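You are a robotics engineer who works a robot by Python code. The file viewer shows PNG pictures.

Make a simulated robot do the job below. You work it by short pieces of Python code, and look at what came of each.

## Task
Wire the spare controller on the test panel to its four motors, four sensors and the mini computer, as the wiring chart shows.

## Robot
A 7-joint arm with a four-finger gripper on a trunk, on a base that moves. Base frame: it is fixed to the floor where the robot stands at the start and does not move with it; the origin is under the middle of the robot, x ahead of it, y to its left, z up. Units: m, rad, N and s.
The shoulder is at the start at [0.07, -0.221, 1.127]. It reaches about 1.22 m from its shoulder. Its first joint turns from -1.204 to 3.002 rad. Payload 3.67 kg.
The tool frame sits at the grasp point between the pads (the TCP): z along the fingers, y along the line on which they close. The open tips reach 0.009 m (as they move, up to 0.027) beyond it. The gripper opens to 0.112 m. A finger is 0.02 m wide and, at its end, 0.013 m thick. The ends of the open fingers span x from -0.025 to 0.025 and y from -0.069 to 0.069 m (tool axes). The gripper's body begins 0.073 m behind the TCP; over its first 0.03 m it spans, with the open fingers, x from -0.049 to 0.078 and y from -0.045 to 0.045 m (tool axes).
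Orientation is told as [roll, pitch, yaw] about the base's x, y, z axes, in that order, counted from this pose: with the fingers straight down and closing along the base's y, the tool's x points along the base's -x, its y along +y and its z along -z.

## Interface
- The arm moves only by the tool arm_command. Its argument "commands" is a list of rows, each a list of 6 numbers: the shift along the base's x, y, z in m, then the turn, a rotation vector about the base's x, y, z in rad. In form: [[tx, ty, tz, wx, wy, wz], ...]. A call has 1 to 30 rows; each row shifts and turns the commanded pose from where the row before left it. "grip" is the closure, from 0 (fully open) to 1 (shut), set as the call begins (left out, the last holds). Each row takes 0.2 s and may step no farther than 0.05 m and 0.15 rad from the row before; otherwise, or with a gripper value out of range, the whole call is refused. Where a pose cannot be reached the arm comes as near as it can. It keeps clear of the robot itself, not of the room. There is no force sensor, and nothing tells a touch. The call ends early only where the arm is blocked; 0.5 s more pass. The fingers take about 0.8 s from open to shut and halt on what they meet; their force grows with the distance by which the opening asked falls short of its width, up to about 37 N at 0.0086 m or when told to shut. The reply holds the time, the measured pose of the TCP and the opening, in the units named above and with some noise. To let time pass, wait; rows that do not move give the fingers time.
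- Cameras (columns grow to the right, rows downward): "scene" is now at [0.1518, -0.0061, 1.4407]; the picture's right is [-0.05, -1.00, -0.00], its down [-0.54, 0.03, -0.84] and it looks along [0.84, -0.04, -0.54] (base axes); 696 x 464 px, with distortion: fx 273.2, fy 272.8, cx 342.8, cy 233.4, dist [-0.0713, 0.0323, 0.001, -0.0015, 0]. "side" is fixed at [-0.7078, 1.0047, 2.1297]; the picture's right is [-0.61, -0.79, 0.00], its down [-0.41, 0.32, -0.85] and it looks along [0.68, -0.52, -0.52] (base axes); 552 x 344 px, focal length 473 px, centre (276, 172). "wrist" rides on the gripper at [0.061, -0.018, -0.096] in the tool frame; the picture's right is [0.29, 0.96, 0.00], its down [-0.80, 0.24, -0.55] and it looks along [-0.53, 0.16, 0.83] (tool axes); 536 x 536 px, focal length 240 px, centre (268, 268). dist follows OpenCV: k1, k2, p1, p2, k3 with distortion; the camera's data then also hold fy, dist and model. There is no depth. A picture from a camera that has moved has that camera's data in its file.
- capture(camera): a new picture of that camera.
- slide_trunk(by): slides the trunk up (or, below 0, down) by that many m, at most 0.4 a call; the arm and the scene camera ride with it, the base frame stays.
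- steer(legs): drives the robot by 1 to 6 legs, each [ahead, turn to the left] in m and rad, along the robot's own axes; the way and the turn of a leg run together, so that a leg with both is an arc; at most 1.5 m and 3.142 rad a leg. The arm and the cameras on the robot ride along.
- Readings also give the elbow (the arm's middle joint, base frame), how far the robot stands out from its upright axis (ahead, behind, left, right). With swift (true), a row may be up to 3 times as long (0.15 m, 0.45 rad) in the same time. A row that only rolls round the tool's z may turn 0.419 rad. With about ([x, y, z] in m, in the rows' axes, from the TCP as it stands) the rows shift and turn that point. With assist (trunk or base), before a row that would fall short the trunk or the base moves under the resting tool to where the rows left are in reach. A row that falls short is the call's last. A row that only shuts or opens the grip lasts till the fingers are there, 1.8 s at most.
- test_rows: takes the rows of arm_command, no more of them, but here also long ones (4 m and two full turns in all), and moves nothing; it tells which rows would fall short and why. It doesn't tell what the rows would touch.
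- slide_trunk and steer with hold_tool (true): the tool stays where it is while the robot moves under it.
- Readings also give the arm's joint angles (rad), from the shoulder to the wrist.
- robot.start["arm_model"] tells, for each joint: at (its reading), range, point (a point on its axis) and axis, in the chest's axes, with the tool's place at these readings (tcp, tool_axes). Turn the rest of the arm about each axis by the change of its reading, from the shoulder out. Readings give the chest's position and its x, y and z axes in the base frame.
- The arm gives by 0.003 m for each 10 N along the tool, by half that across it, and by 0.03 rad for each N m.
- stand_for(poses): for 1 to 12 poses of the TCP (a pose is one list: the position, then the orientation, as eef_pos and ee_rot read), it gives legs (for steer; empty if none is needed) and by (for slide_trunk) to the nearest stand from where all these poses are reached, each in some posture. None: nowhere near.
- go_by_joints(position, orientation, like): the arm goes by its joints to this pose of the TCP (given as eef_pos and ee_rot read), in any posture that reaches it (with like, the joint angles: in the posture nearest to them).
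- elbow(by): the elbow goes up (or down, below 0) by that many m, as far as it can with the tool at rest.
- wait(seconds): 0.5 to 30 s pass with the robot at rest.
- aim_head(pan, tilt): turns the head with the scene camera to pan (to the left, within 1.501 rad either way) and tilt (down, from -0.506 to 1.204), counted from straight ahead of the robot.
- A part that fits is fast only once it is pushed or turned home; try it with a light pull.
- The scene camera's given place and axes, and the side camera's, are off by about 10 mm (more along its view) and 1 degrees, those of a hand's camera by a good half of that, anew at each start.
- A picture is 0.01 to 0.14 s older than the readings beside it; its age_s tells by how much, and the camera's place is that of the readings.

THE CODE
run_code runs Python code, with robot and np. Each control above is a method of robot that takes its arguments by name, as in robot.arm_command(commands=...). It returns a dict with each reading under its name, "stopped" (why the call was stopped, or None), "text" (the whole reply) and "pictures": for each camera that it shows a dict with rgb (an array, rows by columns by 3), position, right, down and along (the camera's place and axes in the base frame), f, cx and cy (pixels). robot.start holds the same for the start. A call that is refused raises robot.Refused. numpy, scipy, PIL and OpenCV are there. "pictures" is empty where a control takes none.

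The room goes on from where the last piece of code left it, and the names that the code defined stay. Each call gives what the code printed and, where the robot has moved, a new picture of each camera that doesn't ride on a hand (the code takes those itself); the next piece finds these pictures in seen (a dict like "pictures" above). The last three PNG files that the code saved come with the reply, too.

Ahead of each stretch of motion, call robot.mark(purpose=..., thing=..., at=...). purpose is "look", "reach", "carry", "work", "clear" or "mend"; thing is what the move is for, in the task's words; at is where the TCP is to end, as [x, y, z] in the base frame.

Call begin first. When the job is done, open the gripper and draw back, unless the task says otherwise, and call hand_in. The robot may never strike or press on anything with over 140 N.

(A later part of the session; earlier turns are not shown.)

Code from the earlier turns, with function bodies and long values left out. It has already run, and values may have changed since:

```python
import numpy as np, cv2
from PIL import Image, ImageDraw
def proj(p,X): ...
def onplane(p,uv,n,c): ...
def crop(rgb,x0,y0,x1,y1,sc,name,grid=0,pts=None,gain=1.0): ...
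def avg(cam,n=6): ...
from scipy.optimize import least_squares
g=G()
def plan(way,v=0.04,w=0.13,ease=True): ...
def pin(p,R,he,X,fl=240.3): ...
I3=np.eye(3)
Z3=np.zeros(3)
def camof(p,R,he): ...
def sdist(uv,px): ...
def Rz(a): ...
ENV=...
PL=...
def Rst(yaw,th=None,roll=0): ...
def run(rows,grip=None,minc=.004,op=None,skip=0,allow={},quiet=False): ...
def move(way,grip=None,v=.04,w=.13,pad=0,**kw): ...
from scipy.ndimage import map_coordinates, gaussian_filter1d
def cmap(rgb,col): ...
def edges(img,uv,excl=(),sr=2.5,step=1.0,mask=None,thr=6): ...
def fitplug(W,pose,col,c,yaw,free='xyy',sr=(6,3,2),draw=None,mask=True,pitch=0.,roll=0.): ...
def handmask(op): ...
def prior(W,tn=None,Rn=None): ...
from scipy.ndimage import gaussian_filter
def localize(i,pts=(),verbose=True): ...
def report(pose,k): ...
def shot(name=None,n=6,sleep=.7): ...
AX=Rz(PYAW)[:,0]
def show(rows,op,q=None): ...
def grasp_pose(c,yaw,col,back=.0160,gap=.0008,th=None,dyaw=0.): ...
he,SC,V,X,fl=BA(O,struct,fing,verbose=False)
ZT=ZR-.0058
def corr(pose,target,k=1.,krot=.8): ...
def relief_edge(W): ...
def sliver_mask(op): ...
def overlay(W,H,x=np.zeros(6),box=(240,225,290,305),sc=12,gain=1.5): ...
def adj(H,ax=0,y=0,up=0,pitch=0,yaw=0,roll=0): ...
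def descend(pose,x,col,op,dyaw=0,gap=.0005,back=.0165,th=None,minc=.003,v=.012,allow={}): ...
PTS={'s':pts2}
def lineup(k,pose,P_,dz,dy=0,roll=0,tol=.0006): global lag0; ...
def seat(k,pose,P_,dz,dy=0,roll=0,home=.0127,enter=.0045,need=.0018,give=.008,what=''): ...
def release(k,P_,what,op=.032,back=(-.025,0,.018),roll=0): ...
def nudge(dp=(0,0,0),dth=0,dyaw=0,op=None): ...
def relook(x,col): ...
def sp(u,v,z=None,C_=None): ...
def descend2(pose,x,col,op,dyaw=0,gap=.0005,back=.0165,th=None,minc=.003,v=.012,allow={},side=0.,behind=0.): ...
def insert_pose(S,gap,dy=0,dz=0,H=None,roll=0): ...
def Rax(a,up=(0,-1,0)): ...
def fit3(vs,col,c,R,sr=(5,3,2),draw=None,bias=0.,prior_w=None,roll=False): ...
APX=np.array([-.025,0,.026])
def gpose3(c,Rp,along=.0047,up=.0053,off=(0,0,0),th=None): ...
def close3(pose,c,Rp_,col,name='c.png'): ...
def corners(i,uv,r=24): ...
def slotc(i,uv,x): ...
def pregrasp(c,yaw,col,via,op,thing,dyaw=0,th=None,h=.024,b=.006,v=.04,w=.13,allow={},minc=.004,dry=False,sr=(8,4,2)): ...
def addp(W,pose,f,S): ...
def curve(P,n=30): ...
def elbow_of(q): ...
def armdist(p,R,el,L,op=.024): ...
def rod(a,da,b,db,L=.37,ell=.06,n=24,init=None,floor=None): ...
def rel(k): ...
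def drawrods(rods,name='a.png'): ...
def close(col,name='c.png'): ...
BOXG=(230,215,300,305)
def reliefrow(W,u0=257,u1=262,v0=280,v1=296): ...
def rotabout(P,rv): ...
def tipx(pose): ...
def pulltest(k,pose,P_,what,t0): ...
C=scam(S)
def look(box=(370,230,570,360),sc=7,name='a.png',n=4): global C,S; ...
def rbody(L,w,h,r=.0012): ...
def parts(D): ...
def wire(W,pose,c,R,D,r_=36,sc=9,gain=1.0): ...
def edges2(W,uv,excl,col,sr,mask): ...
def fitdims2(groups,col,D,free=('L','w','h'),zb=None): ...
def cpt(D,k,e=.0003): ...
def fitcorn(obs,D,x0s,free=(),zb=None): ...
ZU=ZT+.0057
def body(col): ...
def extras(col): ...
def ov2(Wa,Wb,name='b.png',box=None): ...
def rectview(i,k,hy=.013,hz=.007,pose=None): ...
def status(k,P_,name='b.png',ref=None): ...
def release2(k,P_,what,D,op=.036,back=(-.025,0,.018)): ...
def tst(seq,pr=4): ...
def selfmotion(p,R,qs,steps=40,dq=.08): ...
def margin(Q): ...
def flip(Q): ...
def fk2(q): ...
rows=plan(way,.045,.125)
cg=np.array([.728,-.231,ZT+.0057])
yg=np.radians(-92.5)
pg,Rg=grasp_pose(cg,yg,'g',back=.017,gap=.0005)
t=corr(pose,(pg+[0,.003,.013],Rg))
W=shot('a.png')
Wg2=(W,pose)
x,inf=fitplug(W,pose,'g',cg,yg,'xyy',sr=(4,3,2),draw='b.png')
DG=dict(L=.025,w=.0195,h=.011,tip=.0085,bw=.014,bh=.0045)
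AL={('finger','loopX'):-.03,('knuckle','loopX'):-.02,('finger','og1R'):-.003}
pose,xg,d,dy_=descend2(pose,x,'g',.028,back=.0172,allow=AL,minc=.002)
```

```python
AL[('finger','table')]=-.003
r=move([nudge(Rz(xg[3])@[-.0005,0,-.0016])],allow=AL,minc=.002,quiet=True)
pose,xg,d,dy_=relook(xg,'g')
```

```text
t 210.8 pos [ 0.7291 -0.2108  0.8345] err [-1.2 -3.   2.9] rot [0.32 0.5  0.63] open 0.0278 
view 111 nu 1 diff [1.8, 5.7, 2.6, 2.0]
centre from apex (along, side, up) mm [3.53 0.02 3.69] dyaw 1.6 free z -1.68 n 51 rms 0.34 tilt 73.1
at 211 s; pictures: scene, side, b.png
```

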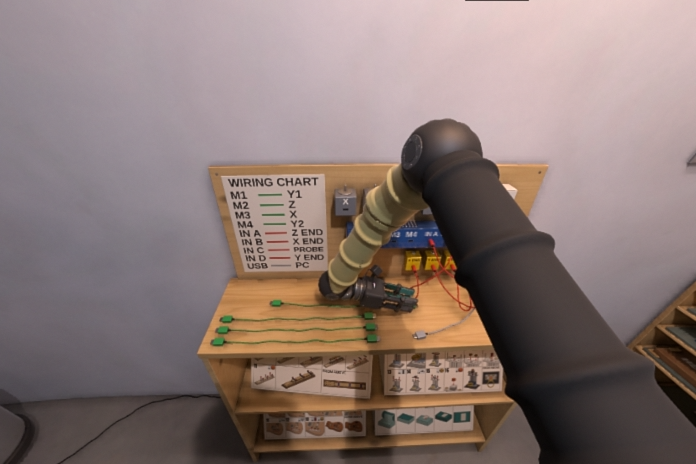

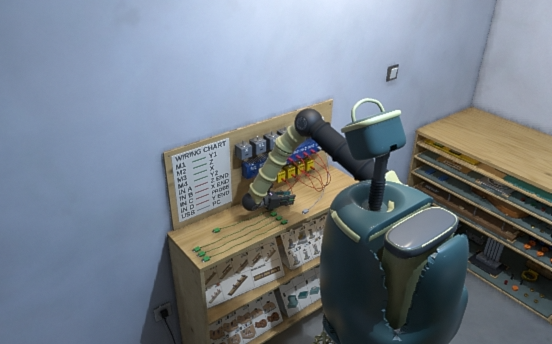

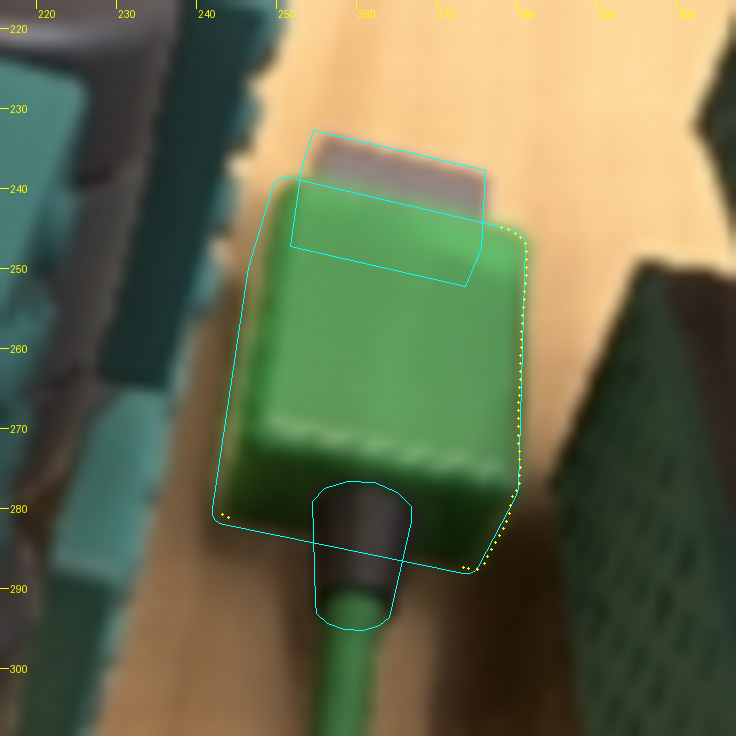

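```python
r=move([nudge(Rz(xg[3])@[-.0012,0,.0034])],allow=AL,minc=.002,quiet=True)
pose,xg,d,dy_=relook(xg,'g')
print(onplane(camof(*Wg2[1],he),(248,236),(0,0,1),ZT+.002),pose[0]+pose[1]@APX)
```

```text
t 211.2 pos [ 0.728  -0.2103  0.8349] err [-2.3 -3.7 -0.1] rot [0.15 0.57 0.64] open 0.0281 
view 112 nu 1 diff [3.3, 10.1, 12.7, 0.9]
centre from apex (along, side, up) mm [ 4.79 -0.14  2.81] dyaw 0.9 free z -1.72 n 56 rms 0.35 tilt 73.2
[ 0.73532646 -0.26113061  0.80253146] [ 0.72825859 -0.22667471  0.80341816]
at 211 s; pictures: scene, side, b.png
```

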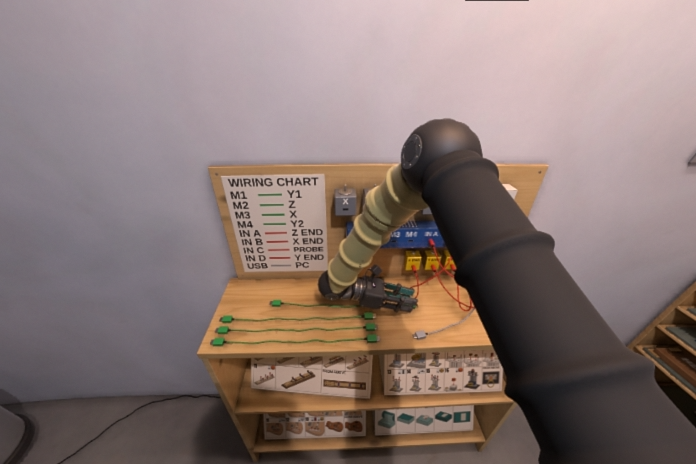

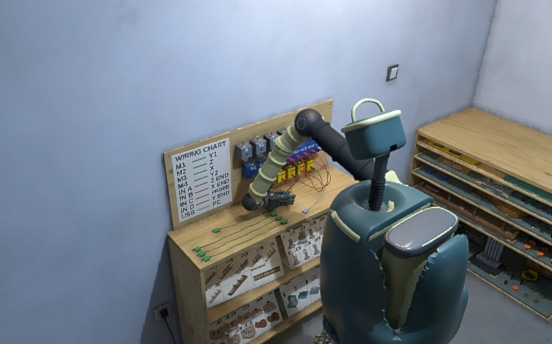

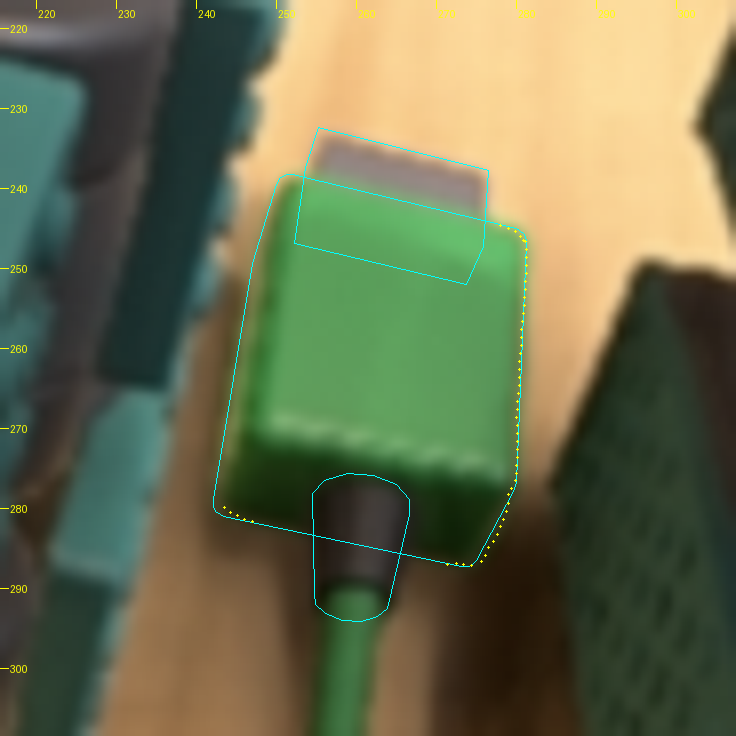

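```python
close('g');crop(g.ref['rgb'],160,140,360,340,5,'a.png',20)
```

```text
t 211.8 pos [ 0.73   -0.2074  0.8356] err [-0.3 -0.8  0.6] rot [0.44 0.66 0.71] open 0.02 
view 113 nu 1 diff [11.9, 4.6, 13.4, 1.3]
dz of second reading 0.33 H vs ref [-0.14  0.   -2.92]
at 212 s; pictures: scene, side, c.png, a.png
```

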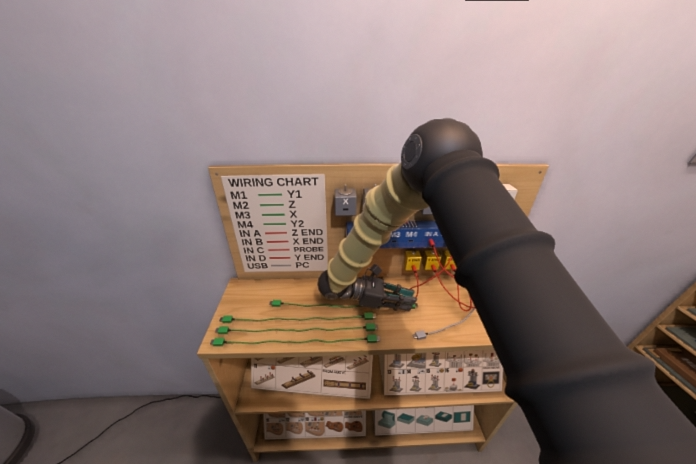

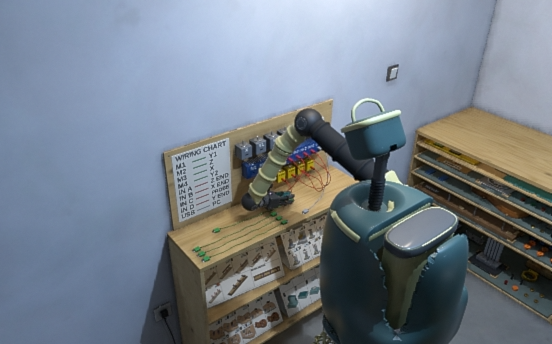

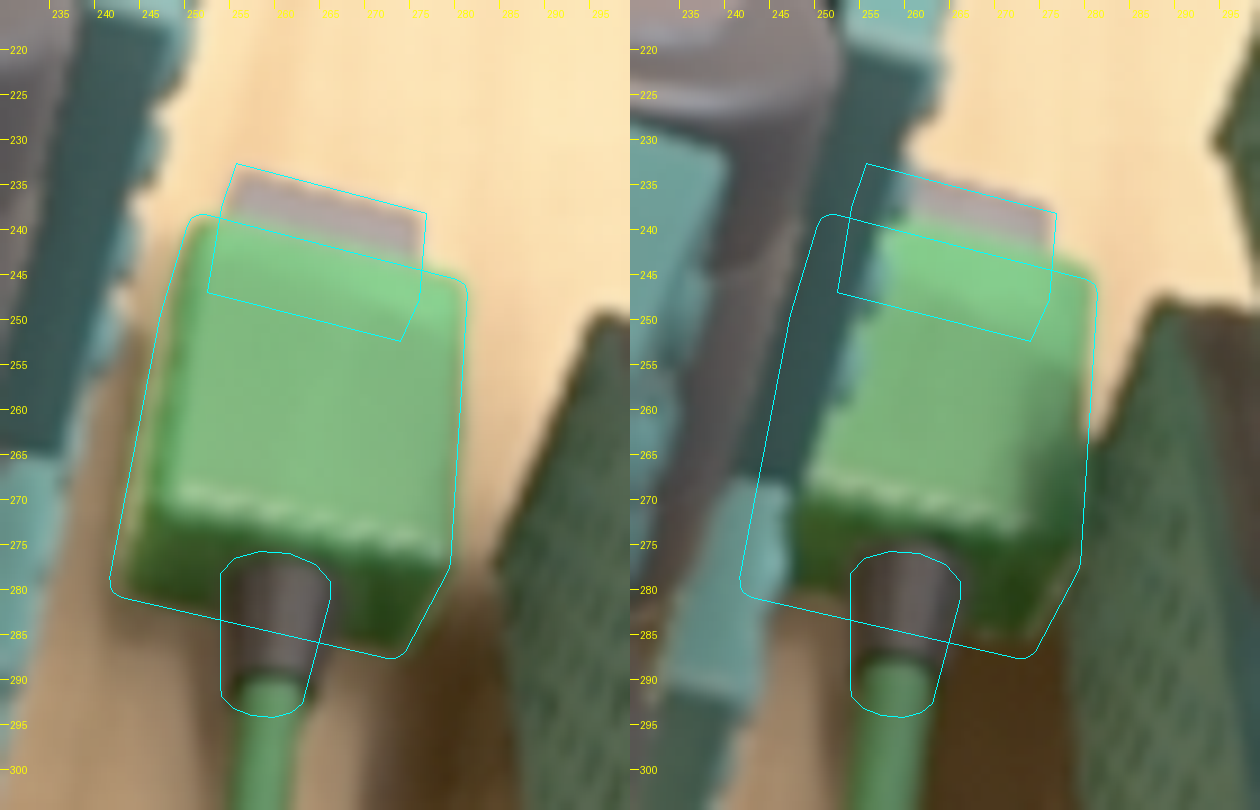

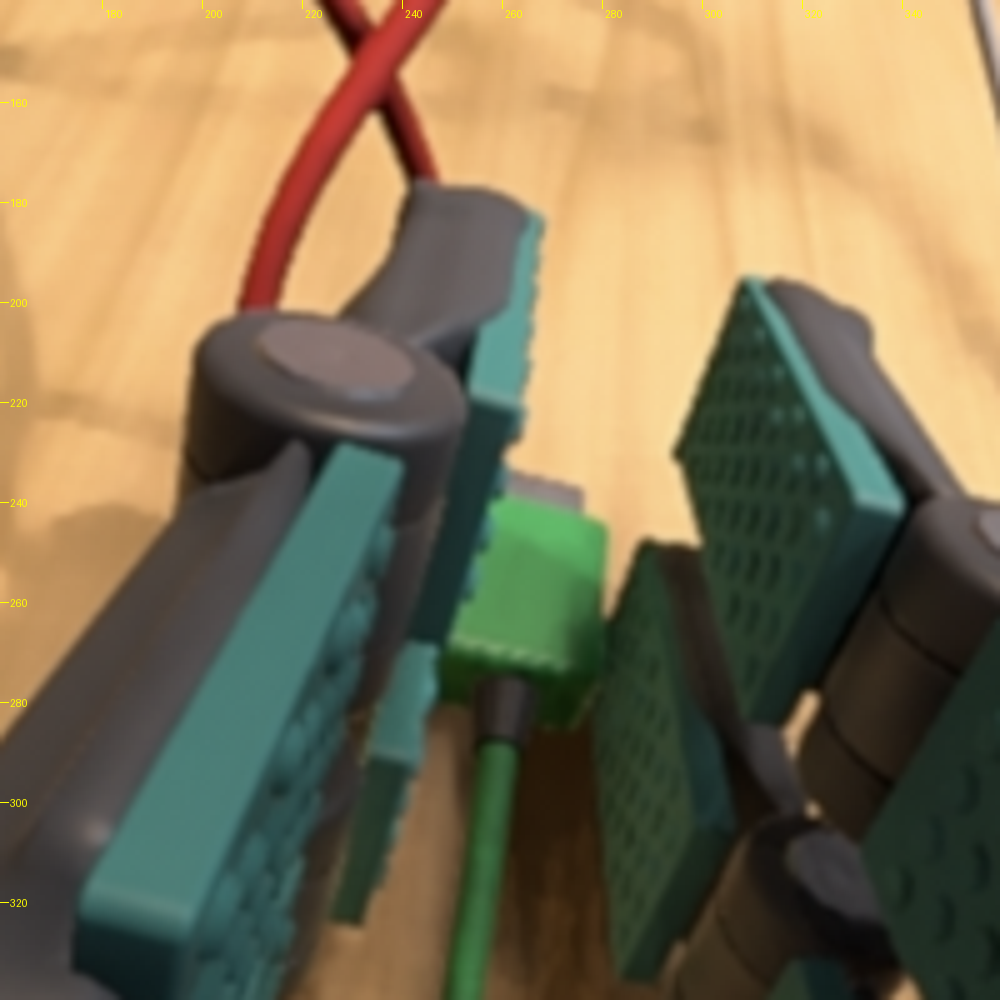

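```python
def fit_hand(W,H,free=('ax','y','yaw'),sr=(4,2.5,2),bias=0.):
    col=H['col'];B=body(col);E=extras(col);img=cmap(W['rgb'],col);m=handmask(W['open'])
    T=lambda H,Q:pin(Z3,I3,he,Q@H['R'].T+H['c'])
    tot=np.zeros(len(free))
    for s_ in sr:
        e=edges(img,T(H,B),[T(H,q) for q in E],s_,mask=m)
        z=least_squares(lambda d:np.r_[sdist(T(adj(H,**dict(zip(free,d))),B),e)-bias,(tot+d)*[{'y':1.5,'yaw':.3}.get(k,.05) for k in free]],np.zeros(len(free)),loss='soft_l1',f_scale=.3,diff_step=None);H=adj(H,**dict(zip(free,z.x)));tot+=z.x
    print('in hand',dict(zip(free,tot.round(2))),'n',len(e),'from apex',(H['R'].T@(H['c']-APX)*1e3).round(2));return H
def shiftpx(Wa,Wb,box=(258,232,282,296)):
    x0,y0,x1,y1=box;f=lambda W:gaussian_filter(W['rgb'].astype(float)@[.3,.59,.11],.7);a,b=f(Wa),f(Wb);yy,xx=np.mgrid[y0:y1,x0:x1]
    hp=lambda z:z-gaussian_filter(z,3)
    A=hp(a[y0:y1,x0:x1]);z=least_squares(lambda d:(hp(map_coordinates(b,[yy+d[1],xx+d[0]],order=1))-A).ravel(),[0.01,-.5],loss='soft_l1',f_scale=4);return z.x.round(2)
print(shiftpx(g.views[112],g.ref))
H1=fit_hand(g.ref,g.H)
Image.fromarray(np.hstack([overlay(g.ref,H1,box=BOXG,sc=9,gain=1.2),overlay(g.ref,adj(g.H,ax=1.8),box=BOXG,sc=9,gain=1.2)])).save('a.png')
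```

```text
[-0.5  -1.63]
in hand {'ax': np.float64(1.14), 'y': np.float64(0.32), 'yaw': np.float64(0.29)} n 32 from apex [5.93 0.29 2.65]
at 212 s; pictures: a.png
```

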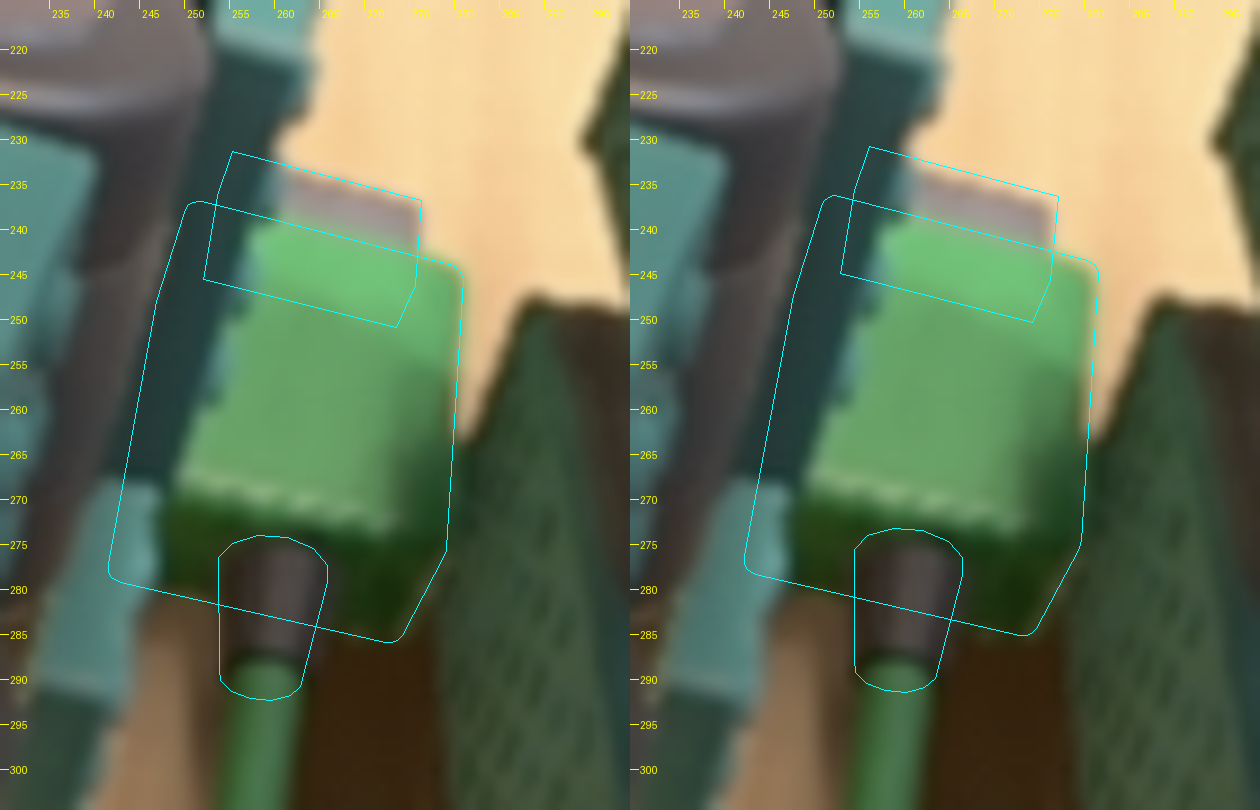

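```python
g.H=adj(g.H,ax=1.35,y=.15);g.pitch=-.4;DZG=-.0003;del ENV['og1R']
pi,Ri=insert_pose(X['M4'],.025,dz=DZG)
way=[(g.p+[-.014,.012,.028],g.R),(np.array([.708,-.20,.935]),Rst(-70,64)),(np.array([.715,-.218,1.005]),Rst(-26,68)),(pi,Ri)]
rows=plan(way,.035,.125);show(rows,.02,np.array(g.last['joint angles']))
robot.mark(purpose='carry',thing='green plug to M4',at=insert_pose(X['M4'],.003)[0].tolist())
r=run(rows,allow=AL)
W=shot('a.png');pose=localize(len(g.views)-1,PTS['c']+PTS['s']);report(pose,'M4');ov2(g.ref,W);look((190,230,540,360),4,'c.png')
```

```text
16 every row is in reach [(('finger', 'loopX'), -9, 1), (('knuckle', 'loopX'), 6, 1), (('finger', 'table'), 7, 1)]
[[ 2.04 -0.1   0.37  1.66  1.83  1.66  2.86  0.  ]
 [ 2.23 -0.03  0.43  1.9   1.65  1.51  2.79  0.  ]
 [ 2.37  0.03  0.43  2.1   1.36  1.36  2.74  0.  ]
 [ 2.48  0.11  0.37  2.26  0.98  1.24  2.72  0.  ]
 [ 2.51  0.23  0.27  2.34  0.5   1.17  2.72  0.  ]
 [ 2.5   0.36  0.18  2.31  0.06  1.07  2.72  0.  ]]
clear [('finger/loopX', -8.7, 1), ('knuckle/loopX', 5.7, 1), ('finger/table', 7.1, 1)] rows 16
t 215.5 pos [ 0.7496 -0.2292  1.0093] err [-1.2  0.2 -0.7] rot [-0.77  0.82  0.63] open 0.02 ('q', [2.477, 0.452, 0.241, 2.313, 0.08, 1.068, 2.585], 'el', [0.389, -0.4412, 1.4834], 'ch', [-0.0004, -0.0001, 1.1324])
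view 114 nu 1 diff [4.7, 2.3, 5.7, 2.7]
loc ['M1', 'M2', 'M3'] 8 patches; shift [-1.21 -0.39  0.34] [-0.02  0.    0.09] rms px 0.06
tip vs M4 mm [-27.99   0.1   -1.5 ] deg [-0.71  0.47  0.68]
at 215 s; pictures: scene, side, a.png, b.png, c.png
```

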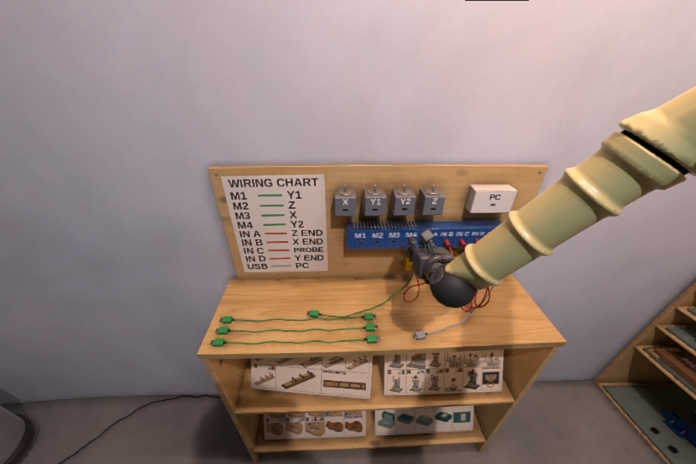

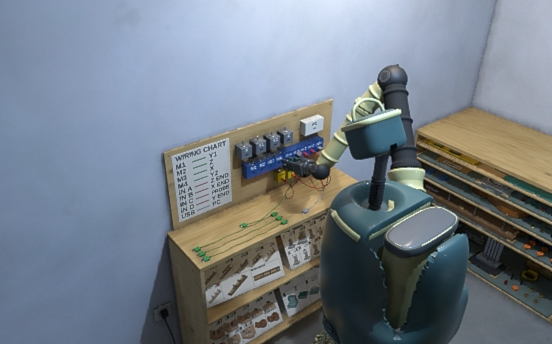

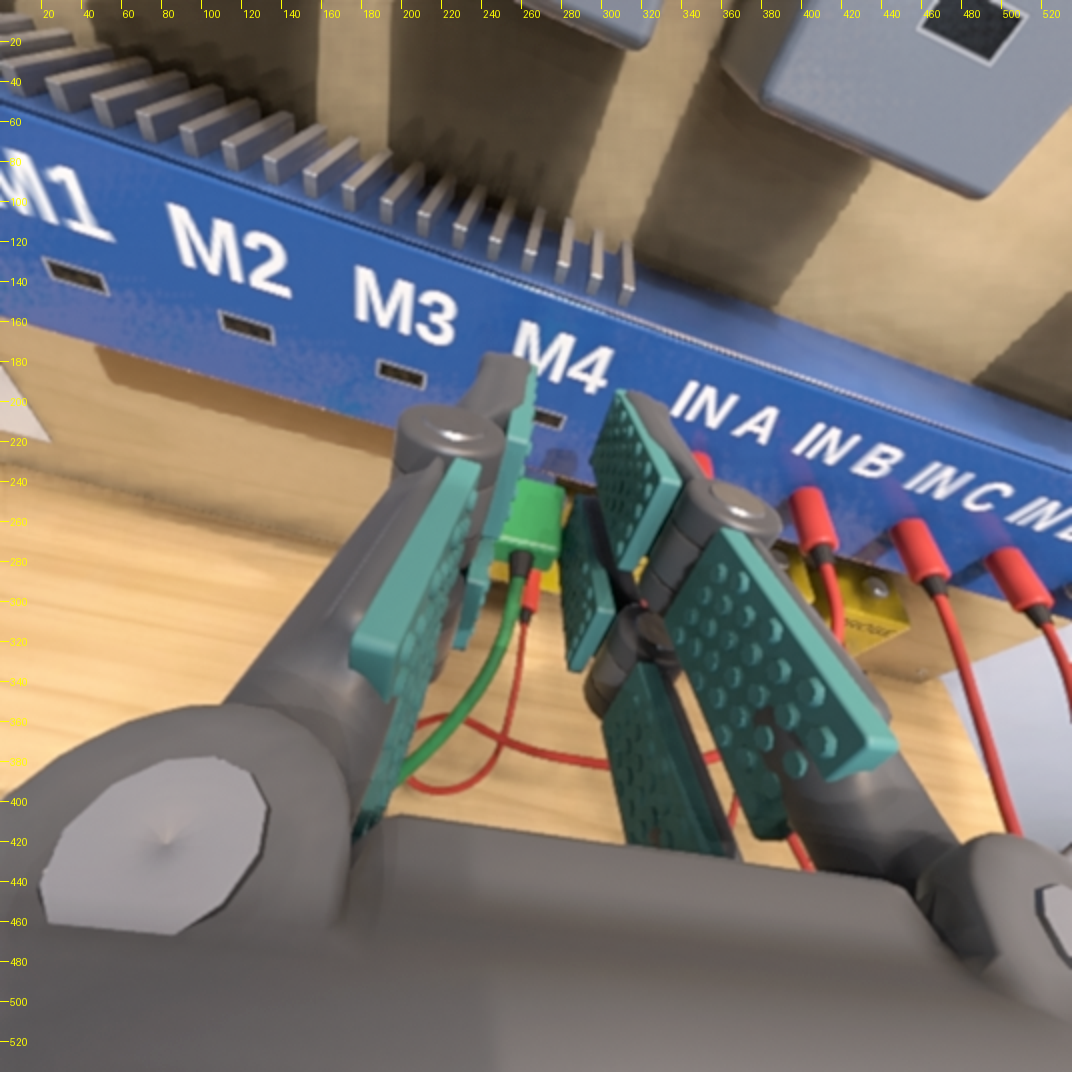

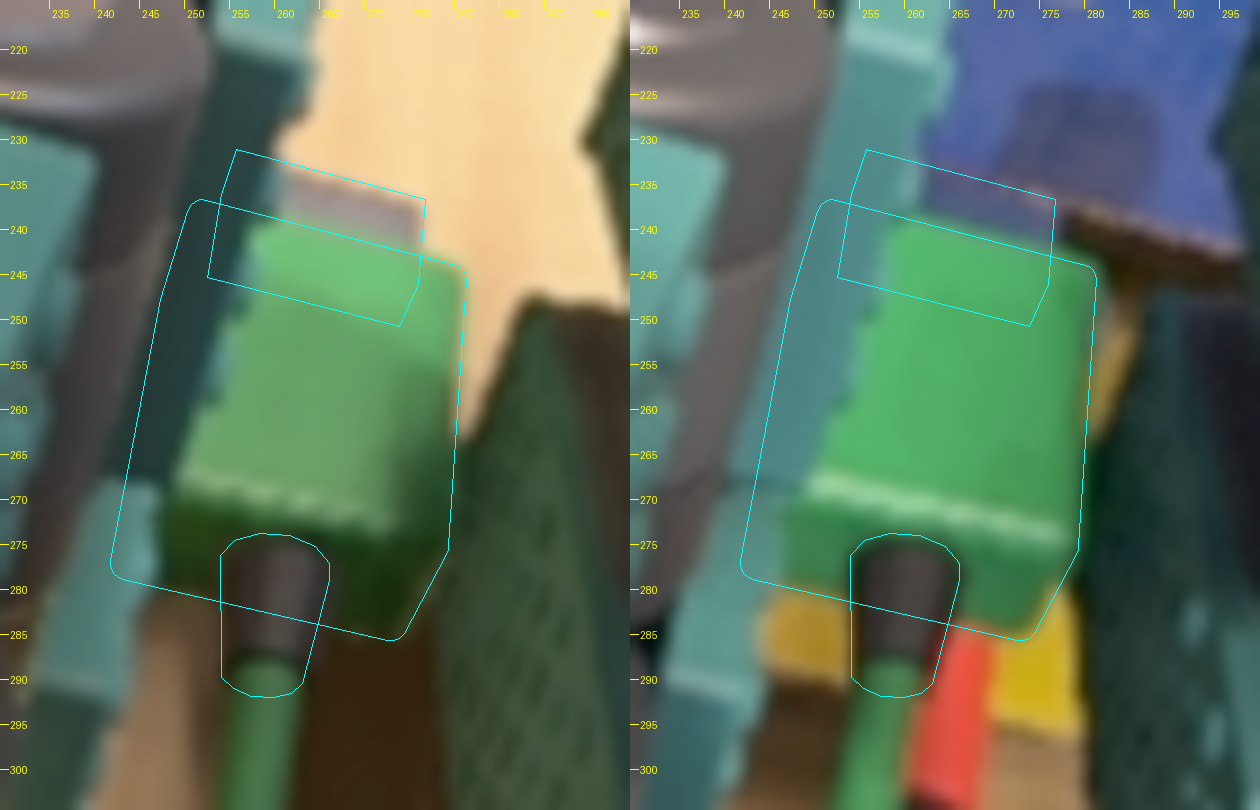

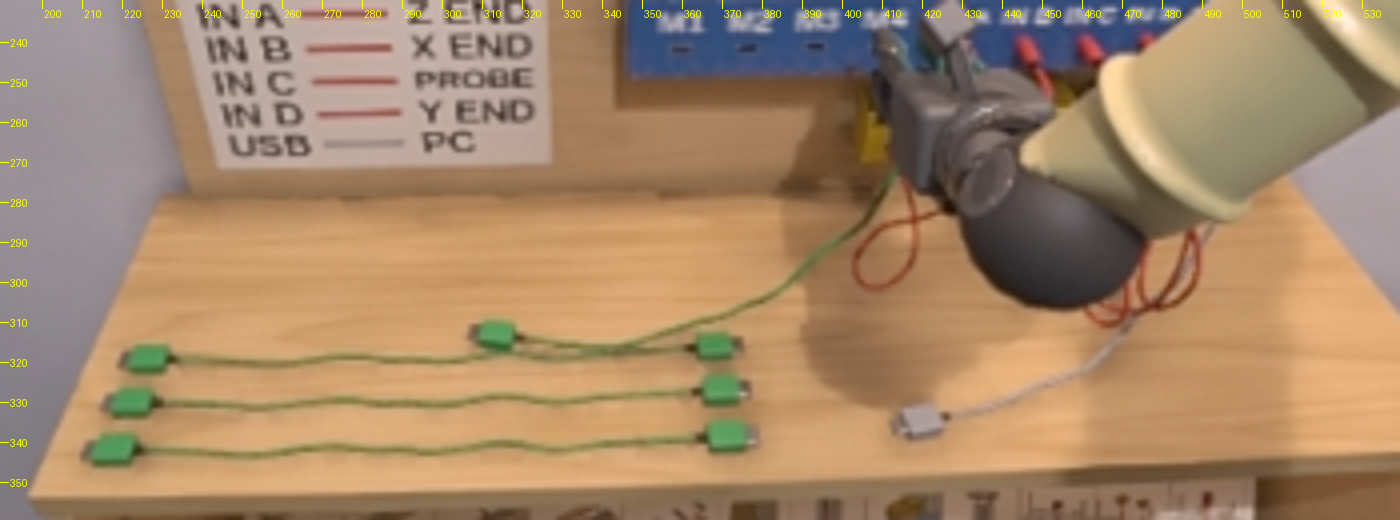

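```python
addp(W,pose,'c',X['C'])
pose=lineup('M4',pose,PTS['c'],DZG,tol=.0003)
pose,ok=seat('M4',pose,PTS['c'],DZG,home=.0085,enter=.004,need=.0013,give=.0075,what='the M4 socket');print(ok)
if ok: pose=release2('M4',PTS['c'],'the M4 socket',DG,op=.034)
```

```text
c 17
t 216.5 pos [ 0.7749 -0.2298  1.0106] err [-0.5 -0.3 -0.1] rot [-0.87  0.53  0.65] open 0.02 
view 115 nu 1 diff [9.5, 10.1, 8.4, 10.5]
loc ['M2'] 9 patches; shift [-1.   -0.27 -0.02] [-0.01  0.01  0.09] rms px 0.07
tip vs M4 mm [-2.16 -0.37  0.06] deg [-0.35 -0.39  0.27]
t 217.5 pos [ 0.7782 -0.2283  1.0105] err [-3.4  0.8  0.1] rot [-0.9   0.53  0.65] open 0.02 
view 116 nu 1 diff [0.9, 3.8, 5.8, 2.0]
loc ['M2'] 6 patches; shift [-0.32 -0.76  0.26] [ 0.02 -0.    0.01] rms px 0.07
tip vs M4 mm [1.23 0.27 0.27] deg [-0.39 -0.41  0.23]
give [ 2.8 -0.3 -0.6]
DID NOT ENTER
False
at 218 s; pictures: scene, side, b.png
```

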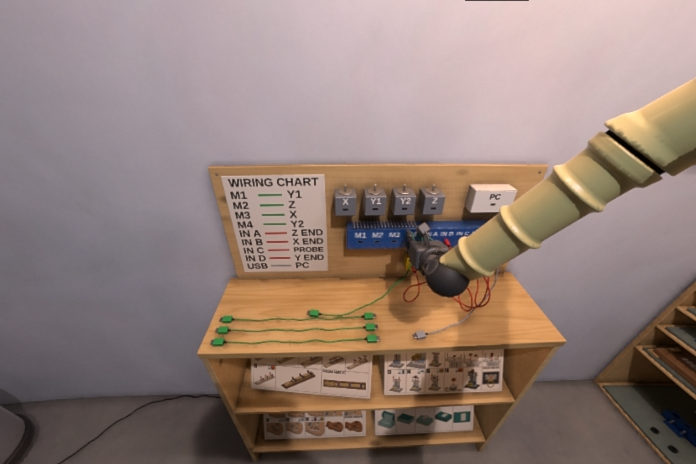

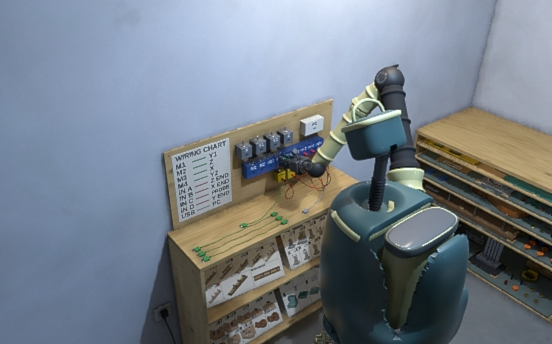

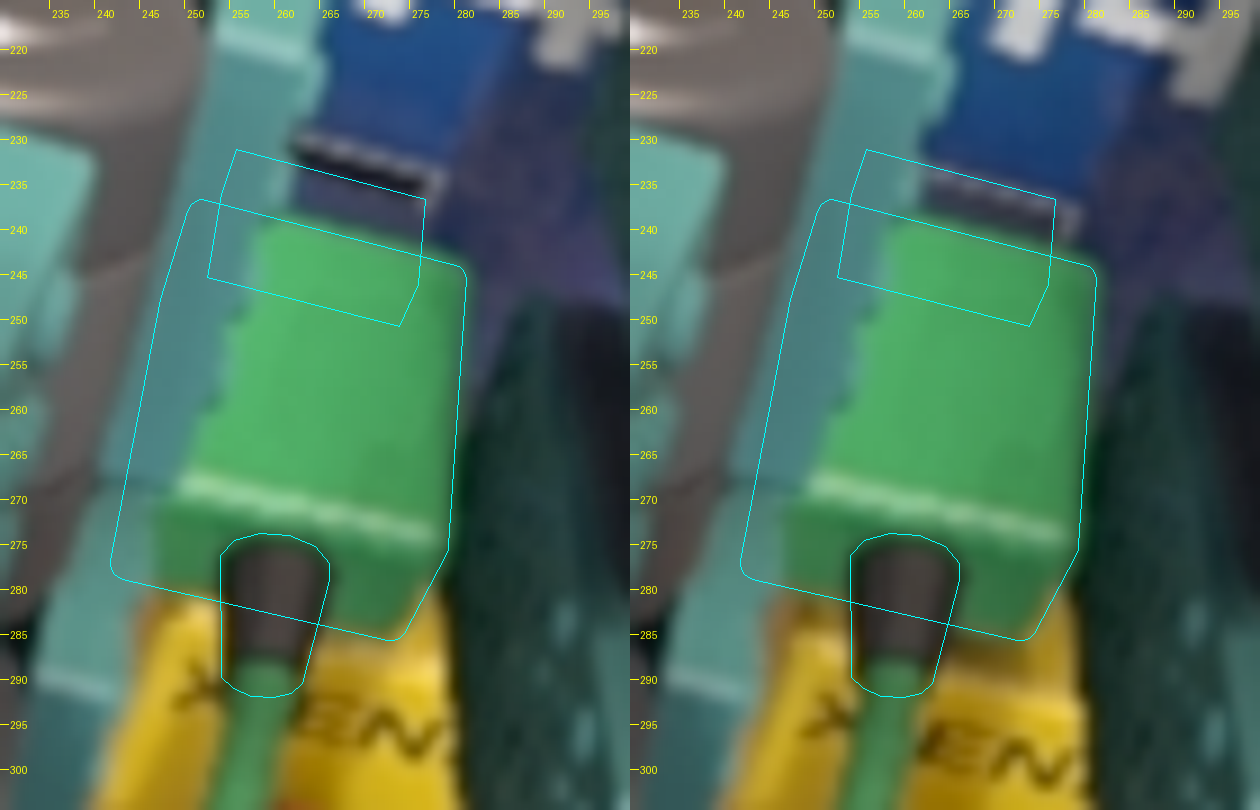

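```python
r=move([(g.p+AX*.003,g.R)],v=.004,minc=-.005,quiet=True);pose,t=status('M4',PTS['c'])
if t[0]>.0028:
    r=move([(g.p+AX*.009,g.R)],v=.004,minc=-.010,quiet=True);pose,t=status('M4',PTS['c'])
```

```text
t 217.9 pos [ 0.7784 -0.2304  1.011 ] err [-6.2 -1.3  0.6] rot [-0.84  0.64  0.93] open 0.02 
view 117 nu 1 diff [1.2, 5.4, 1.7, 2.9]
loc ['M2'] 6 patches; shift [0.29 0.53 0.41] [ 0.   -0.    0.01] rms px 0.04
tip vs M4 mm [2.68 0.08 0.31] deg [-0.29 -0.25  0.41]
give [ 4.3  0.  -0.7]
at 218 s; pictures: scene, side, b.png
```

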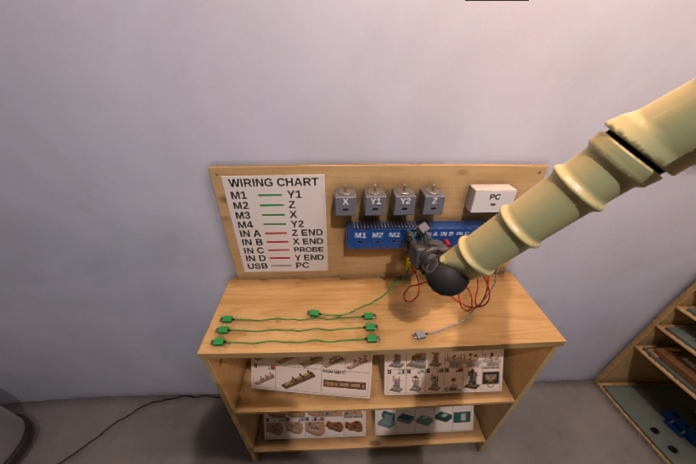

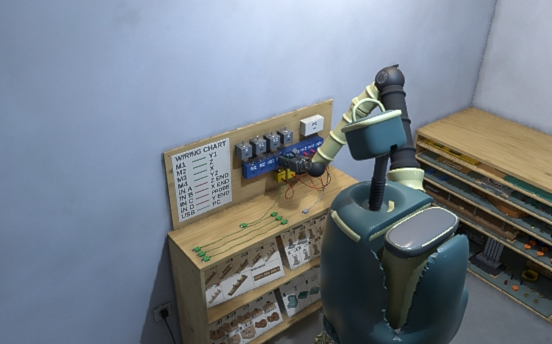

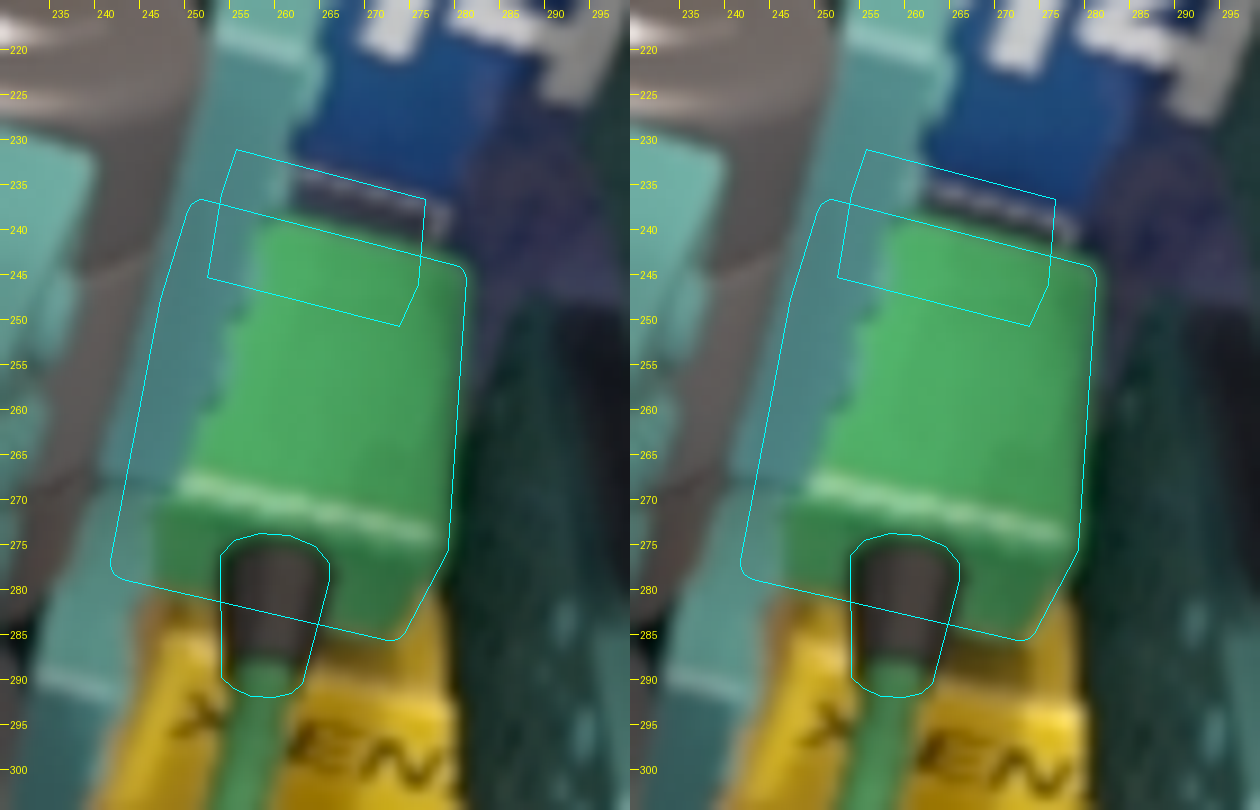

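```python
r=move([(g.p+AX*.0095,g.R)],v=.004,minc=-.010,quiet=True);pose,t=status('M4',PTS['c'])
if t[0]>.0072:
    pose,ok=pulltest('M4',pose,PTS['c'],'the M4 socket',t[0])
    if ok: pose=release2('M4',PTS['c'],'the M4 socket',DG,op=.034)
```

```text
t 219.0 pos [ 0.7848 -0.2278  1.0116] err [-9.3  1.4  1.2] rot [-0.83  1.27  0.82] open 0.02 
view 118 nu 1 diff [1.5, 8.7, 5.0, 1.0]
loc ['M2'] 6 patches; shift [-0.5  -0.89  0.09] [ 0.02 -0.   -0.01] rms px 0.05
tip vs M4 mm [7.85 0.26 0.21] deg [-0.31  0.24  0.33]
give [ 8.3 -0.2 -1. ]
t 220.0 pos [ 0.7846 -0.2296  1.0103] err [ 1.3 -0.5 -0.1] rot [-0.86  0.18  0.7 ] open 0.02 
view 119 nu 1 diff [3.5, 1.0, 3.5, 0.8]
loc ['M2'] 6 patches; shift [-0.34 -0.22  0.32] [0.05 0.   0.03] rms px 0.08
tip vs M4 mm [7.76 0.31 0.28] deg [-0.36 -0.82  0.27]
give [-1.9 -0.3 -0.2]
held
t 221.7 pos [ 0.7563 -0.2297  1.0278] err [-2.  -0.6 -0.6] rot [-0.91  0.47  0.54] open 0.0338 
view 120 nu 1 diff [3.0, 1.5, 2.5, 4.7]
loc ['M1', 'M2', 'Z'] 8 patches; shift [-0.8   0.18 -0.6 ] [-0.06  0.01  0.07] rms px 0.12
at 222 s; pictures: scene, side, b.png, a.png, c.png
```

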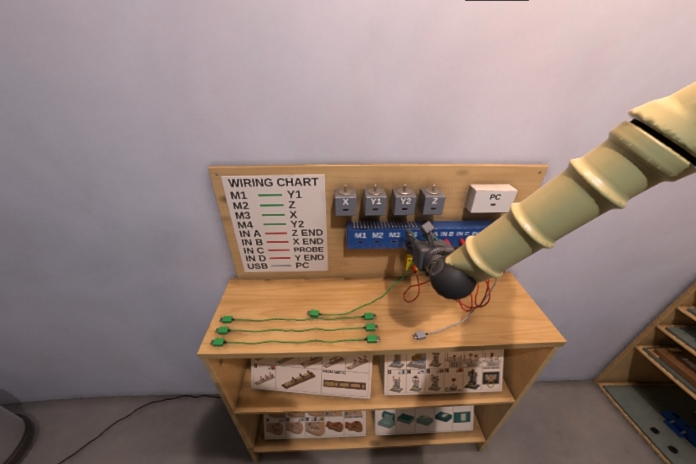

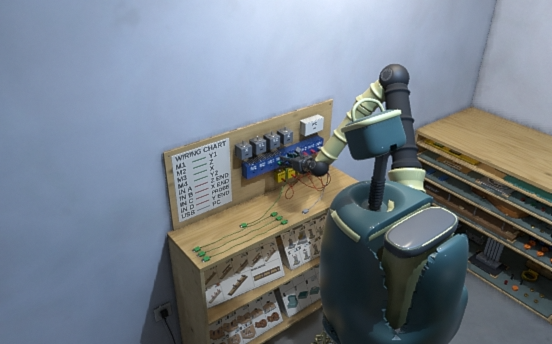

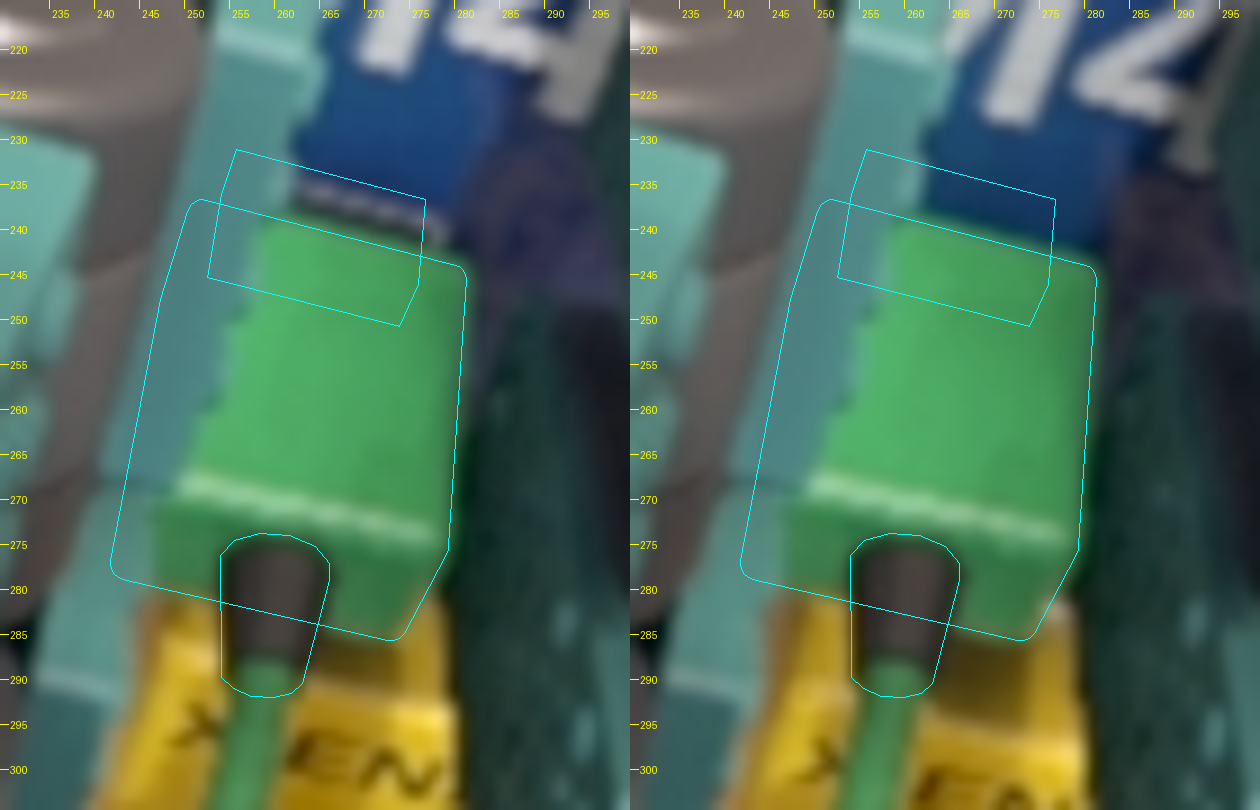

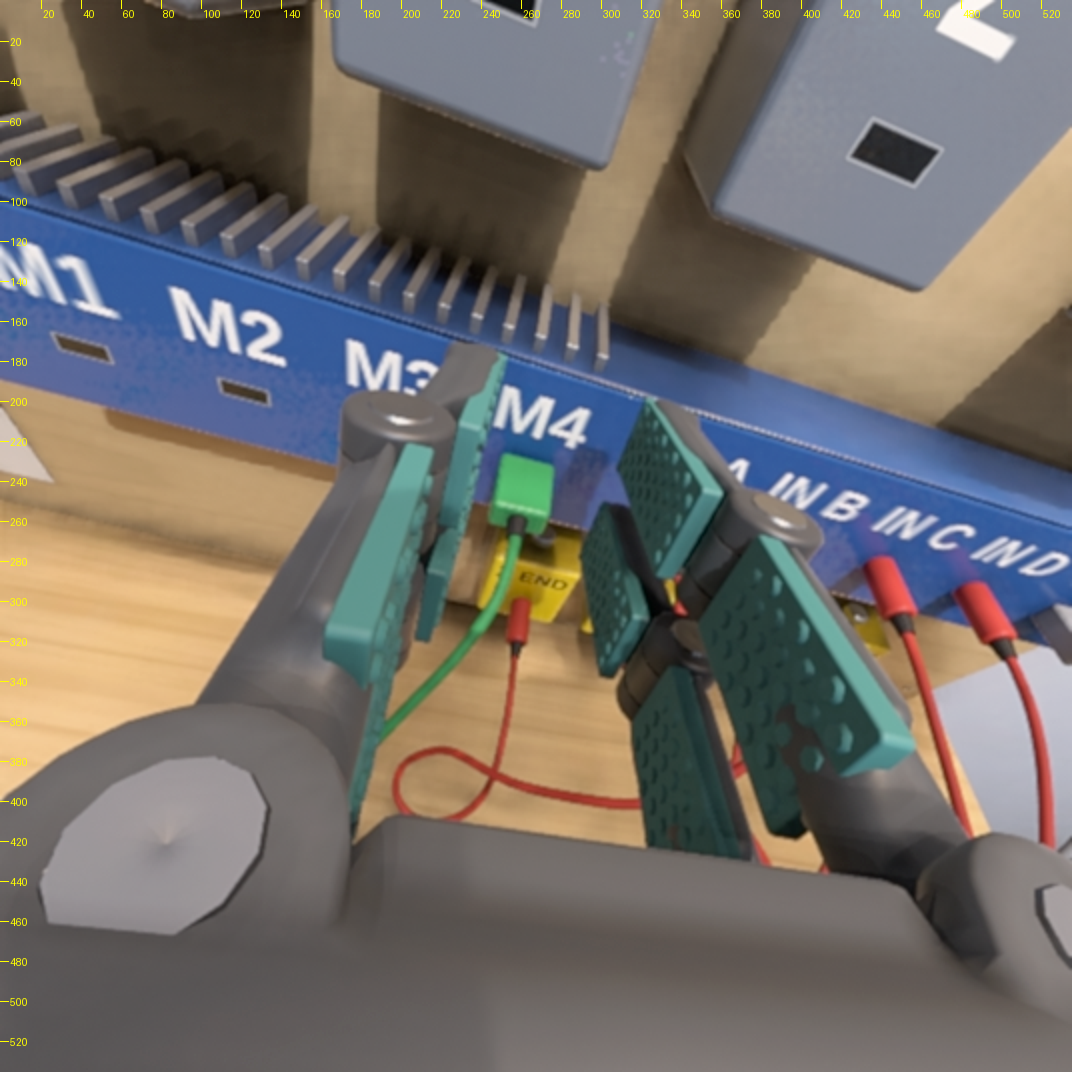

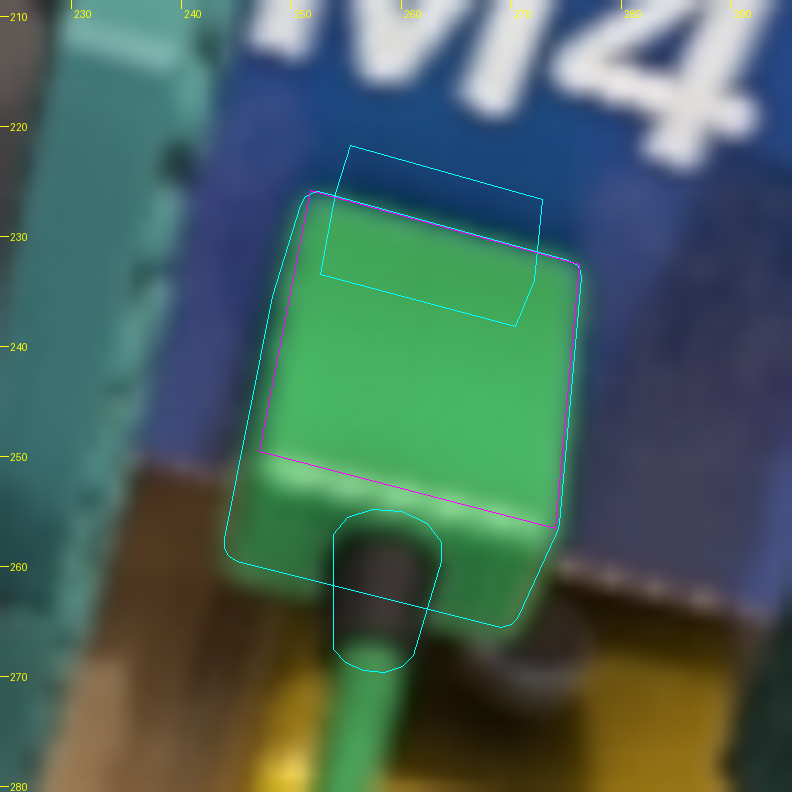

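```python
look((290,225,440,350),8,'a.png',6);D_=avg('side',6);crop(D_['rgb'],225,150,305,240,11,'b.png',10,gain=1.3)
print('g1L',sp(313,312.7,ZU),sp(307,311.5,ZU),sp(319,313.5,ZU),'g2R',sp(368.3,315.5,ZU),'g3R',sp(370,326.3,ZU),'g4R',sp(371.5,338,ZU))
P=rod(rel('M4'),-AX,[.703,.035,ZU],[-.15,-.99,0]);print(P[::2].round(3));print(np.round([proj(C,p) for p in P[::2]]).reshape(-1,2).tolist())
```

```text
g1L [0.70944361 0.06302118 0.80623146] [0.71455251 0.08112335 0.80623146] [0.70587317 0.04515336 0.80623146] g2R [ 0.69330245 -0.09935194  0.80623146] g3R [ 0.6546724  -0.09996553  0.80623146] g4R [ 0.61607463 -0.09966775  0.80623146]
[[ 0.788 -0.229  0.982]
 [ 0.763 -0.222  0.966]
 [ 0.751 -0.21   0.94 ]
 [ 0.744 -0.195  0.914]
 [ 0.739 -0.178  0.889]
 [ 0.734 -0.159  0.865]
 [ 0.729 -0.138  0.843]
 [ 0.723 -0.113  0.825]
 [ 0.717 -0.086  0.812]
 [ 0.71  -0.057  0.804]
 [ 0.705 -0.026  0.802]
 [ 0.702  0.004  0.804]
 [ 0.703  0.035  0.806]]
[[413.0, 247.0], [412.0, 257.0], [407.0, 267.0], [401.0, 275.0], [395.0, 283.0], [388.0, 291.0], [381.0, 297.0], [372.0, 303.0], [363.0, 308.0], [353.0, 312.0], [343.0, 314.0], [333.0, 315.0], [322.0, 314.0]]
at 222 s; pictures: a.png, b.png
```

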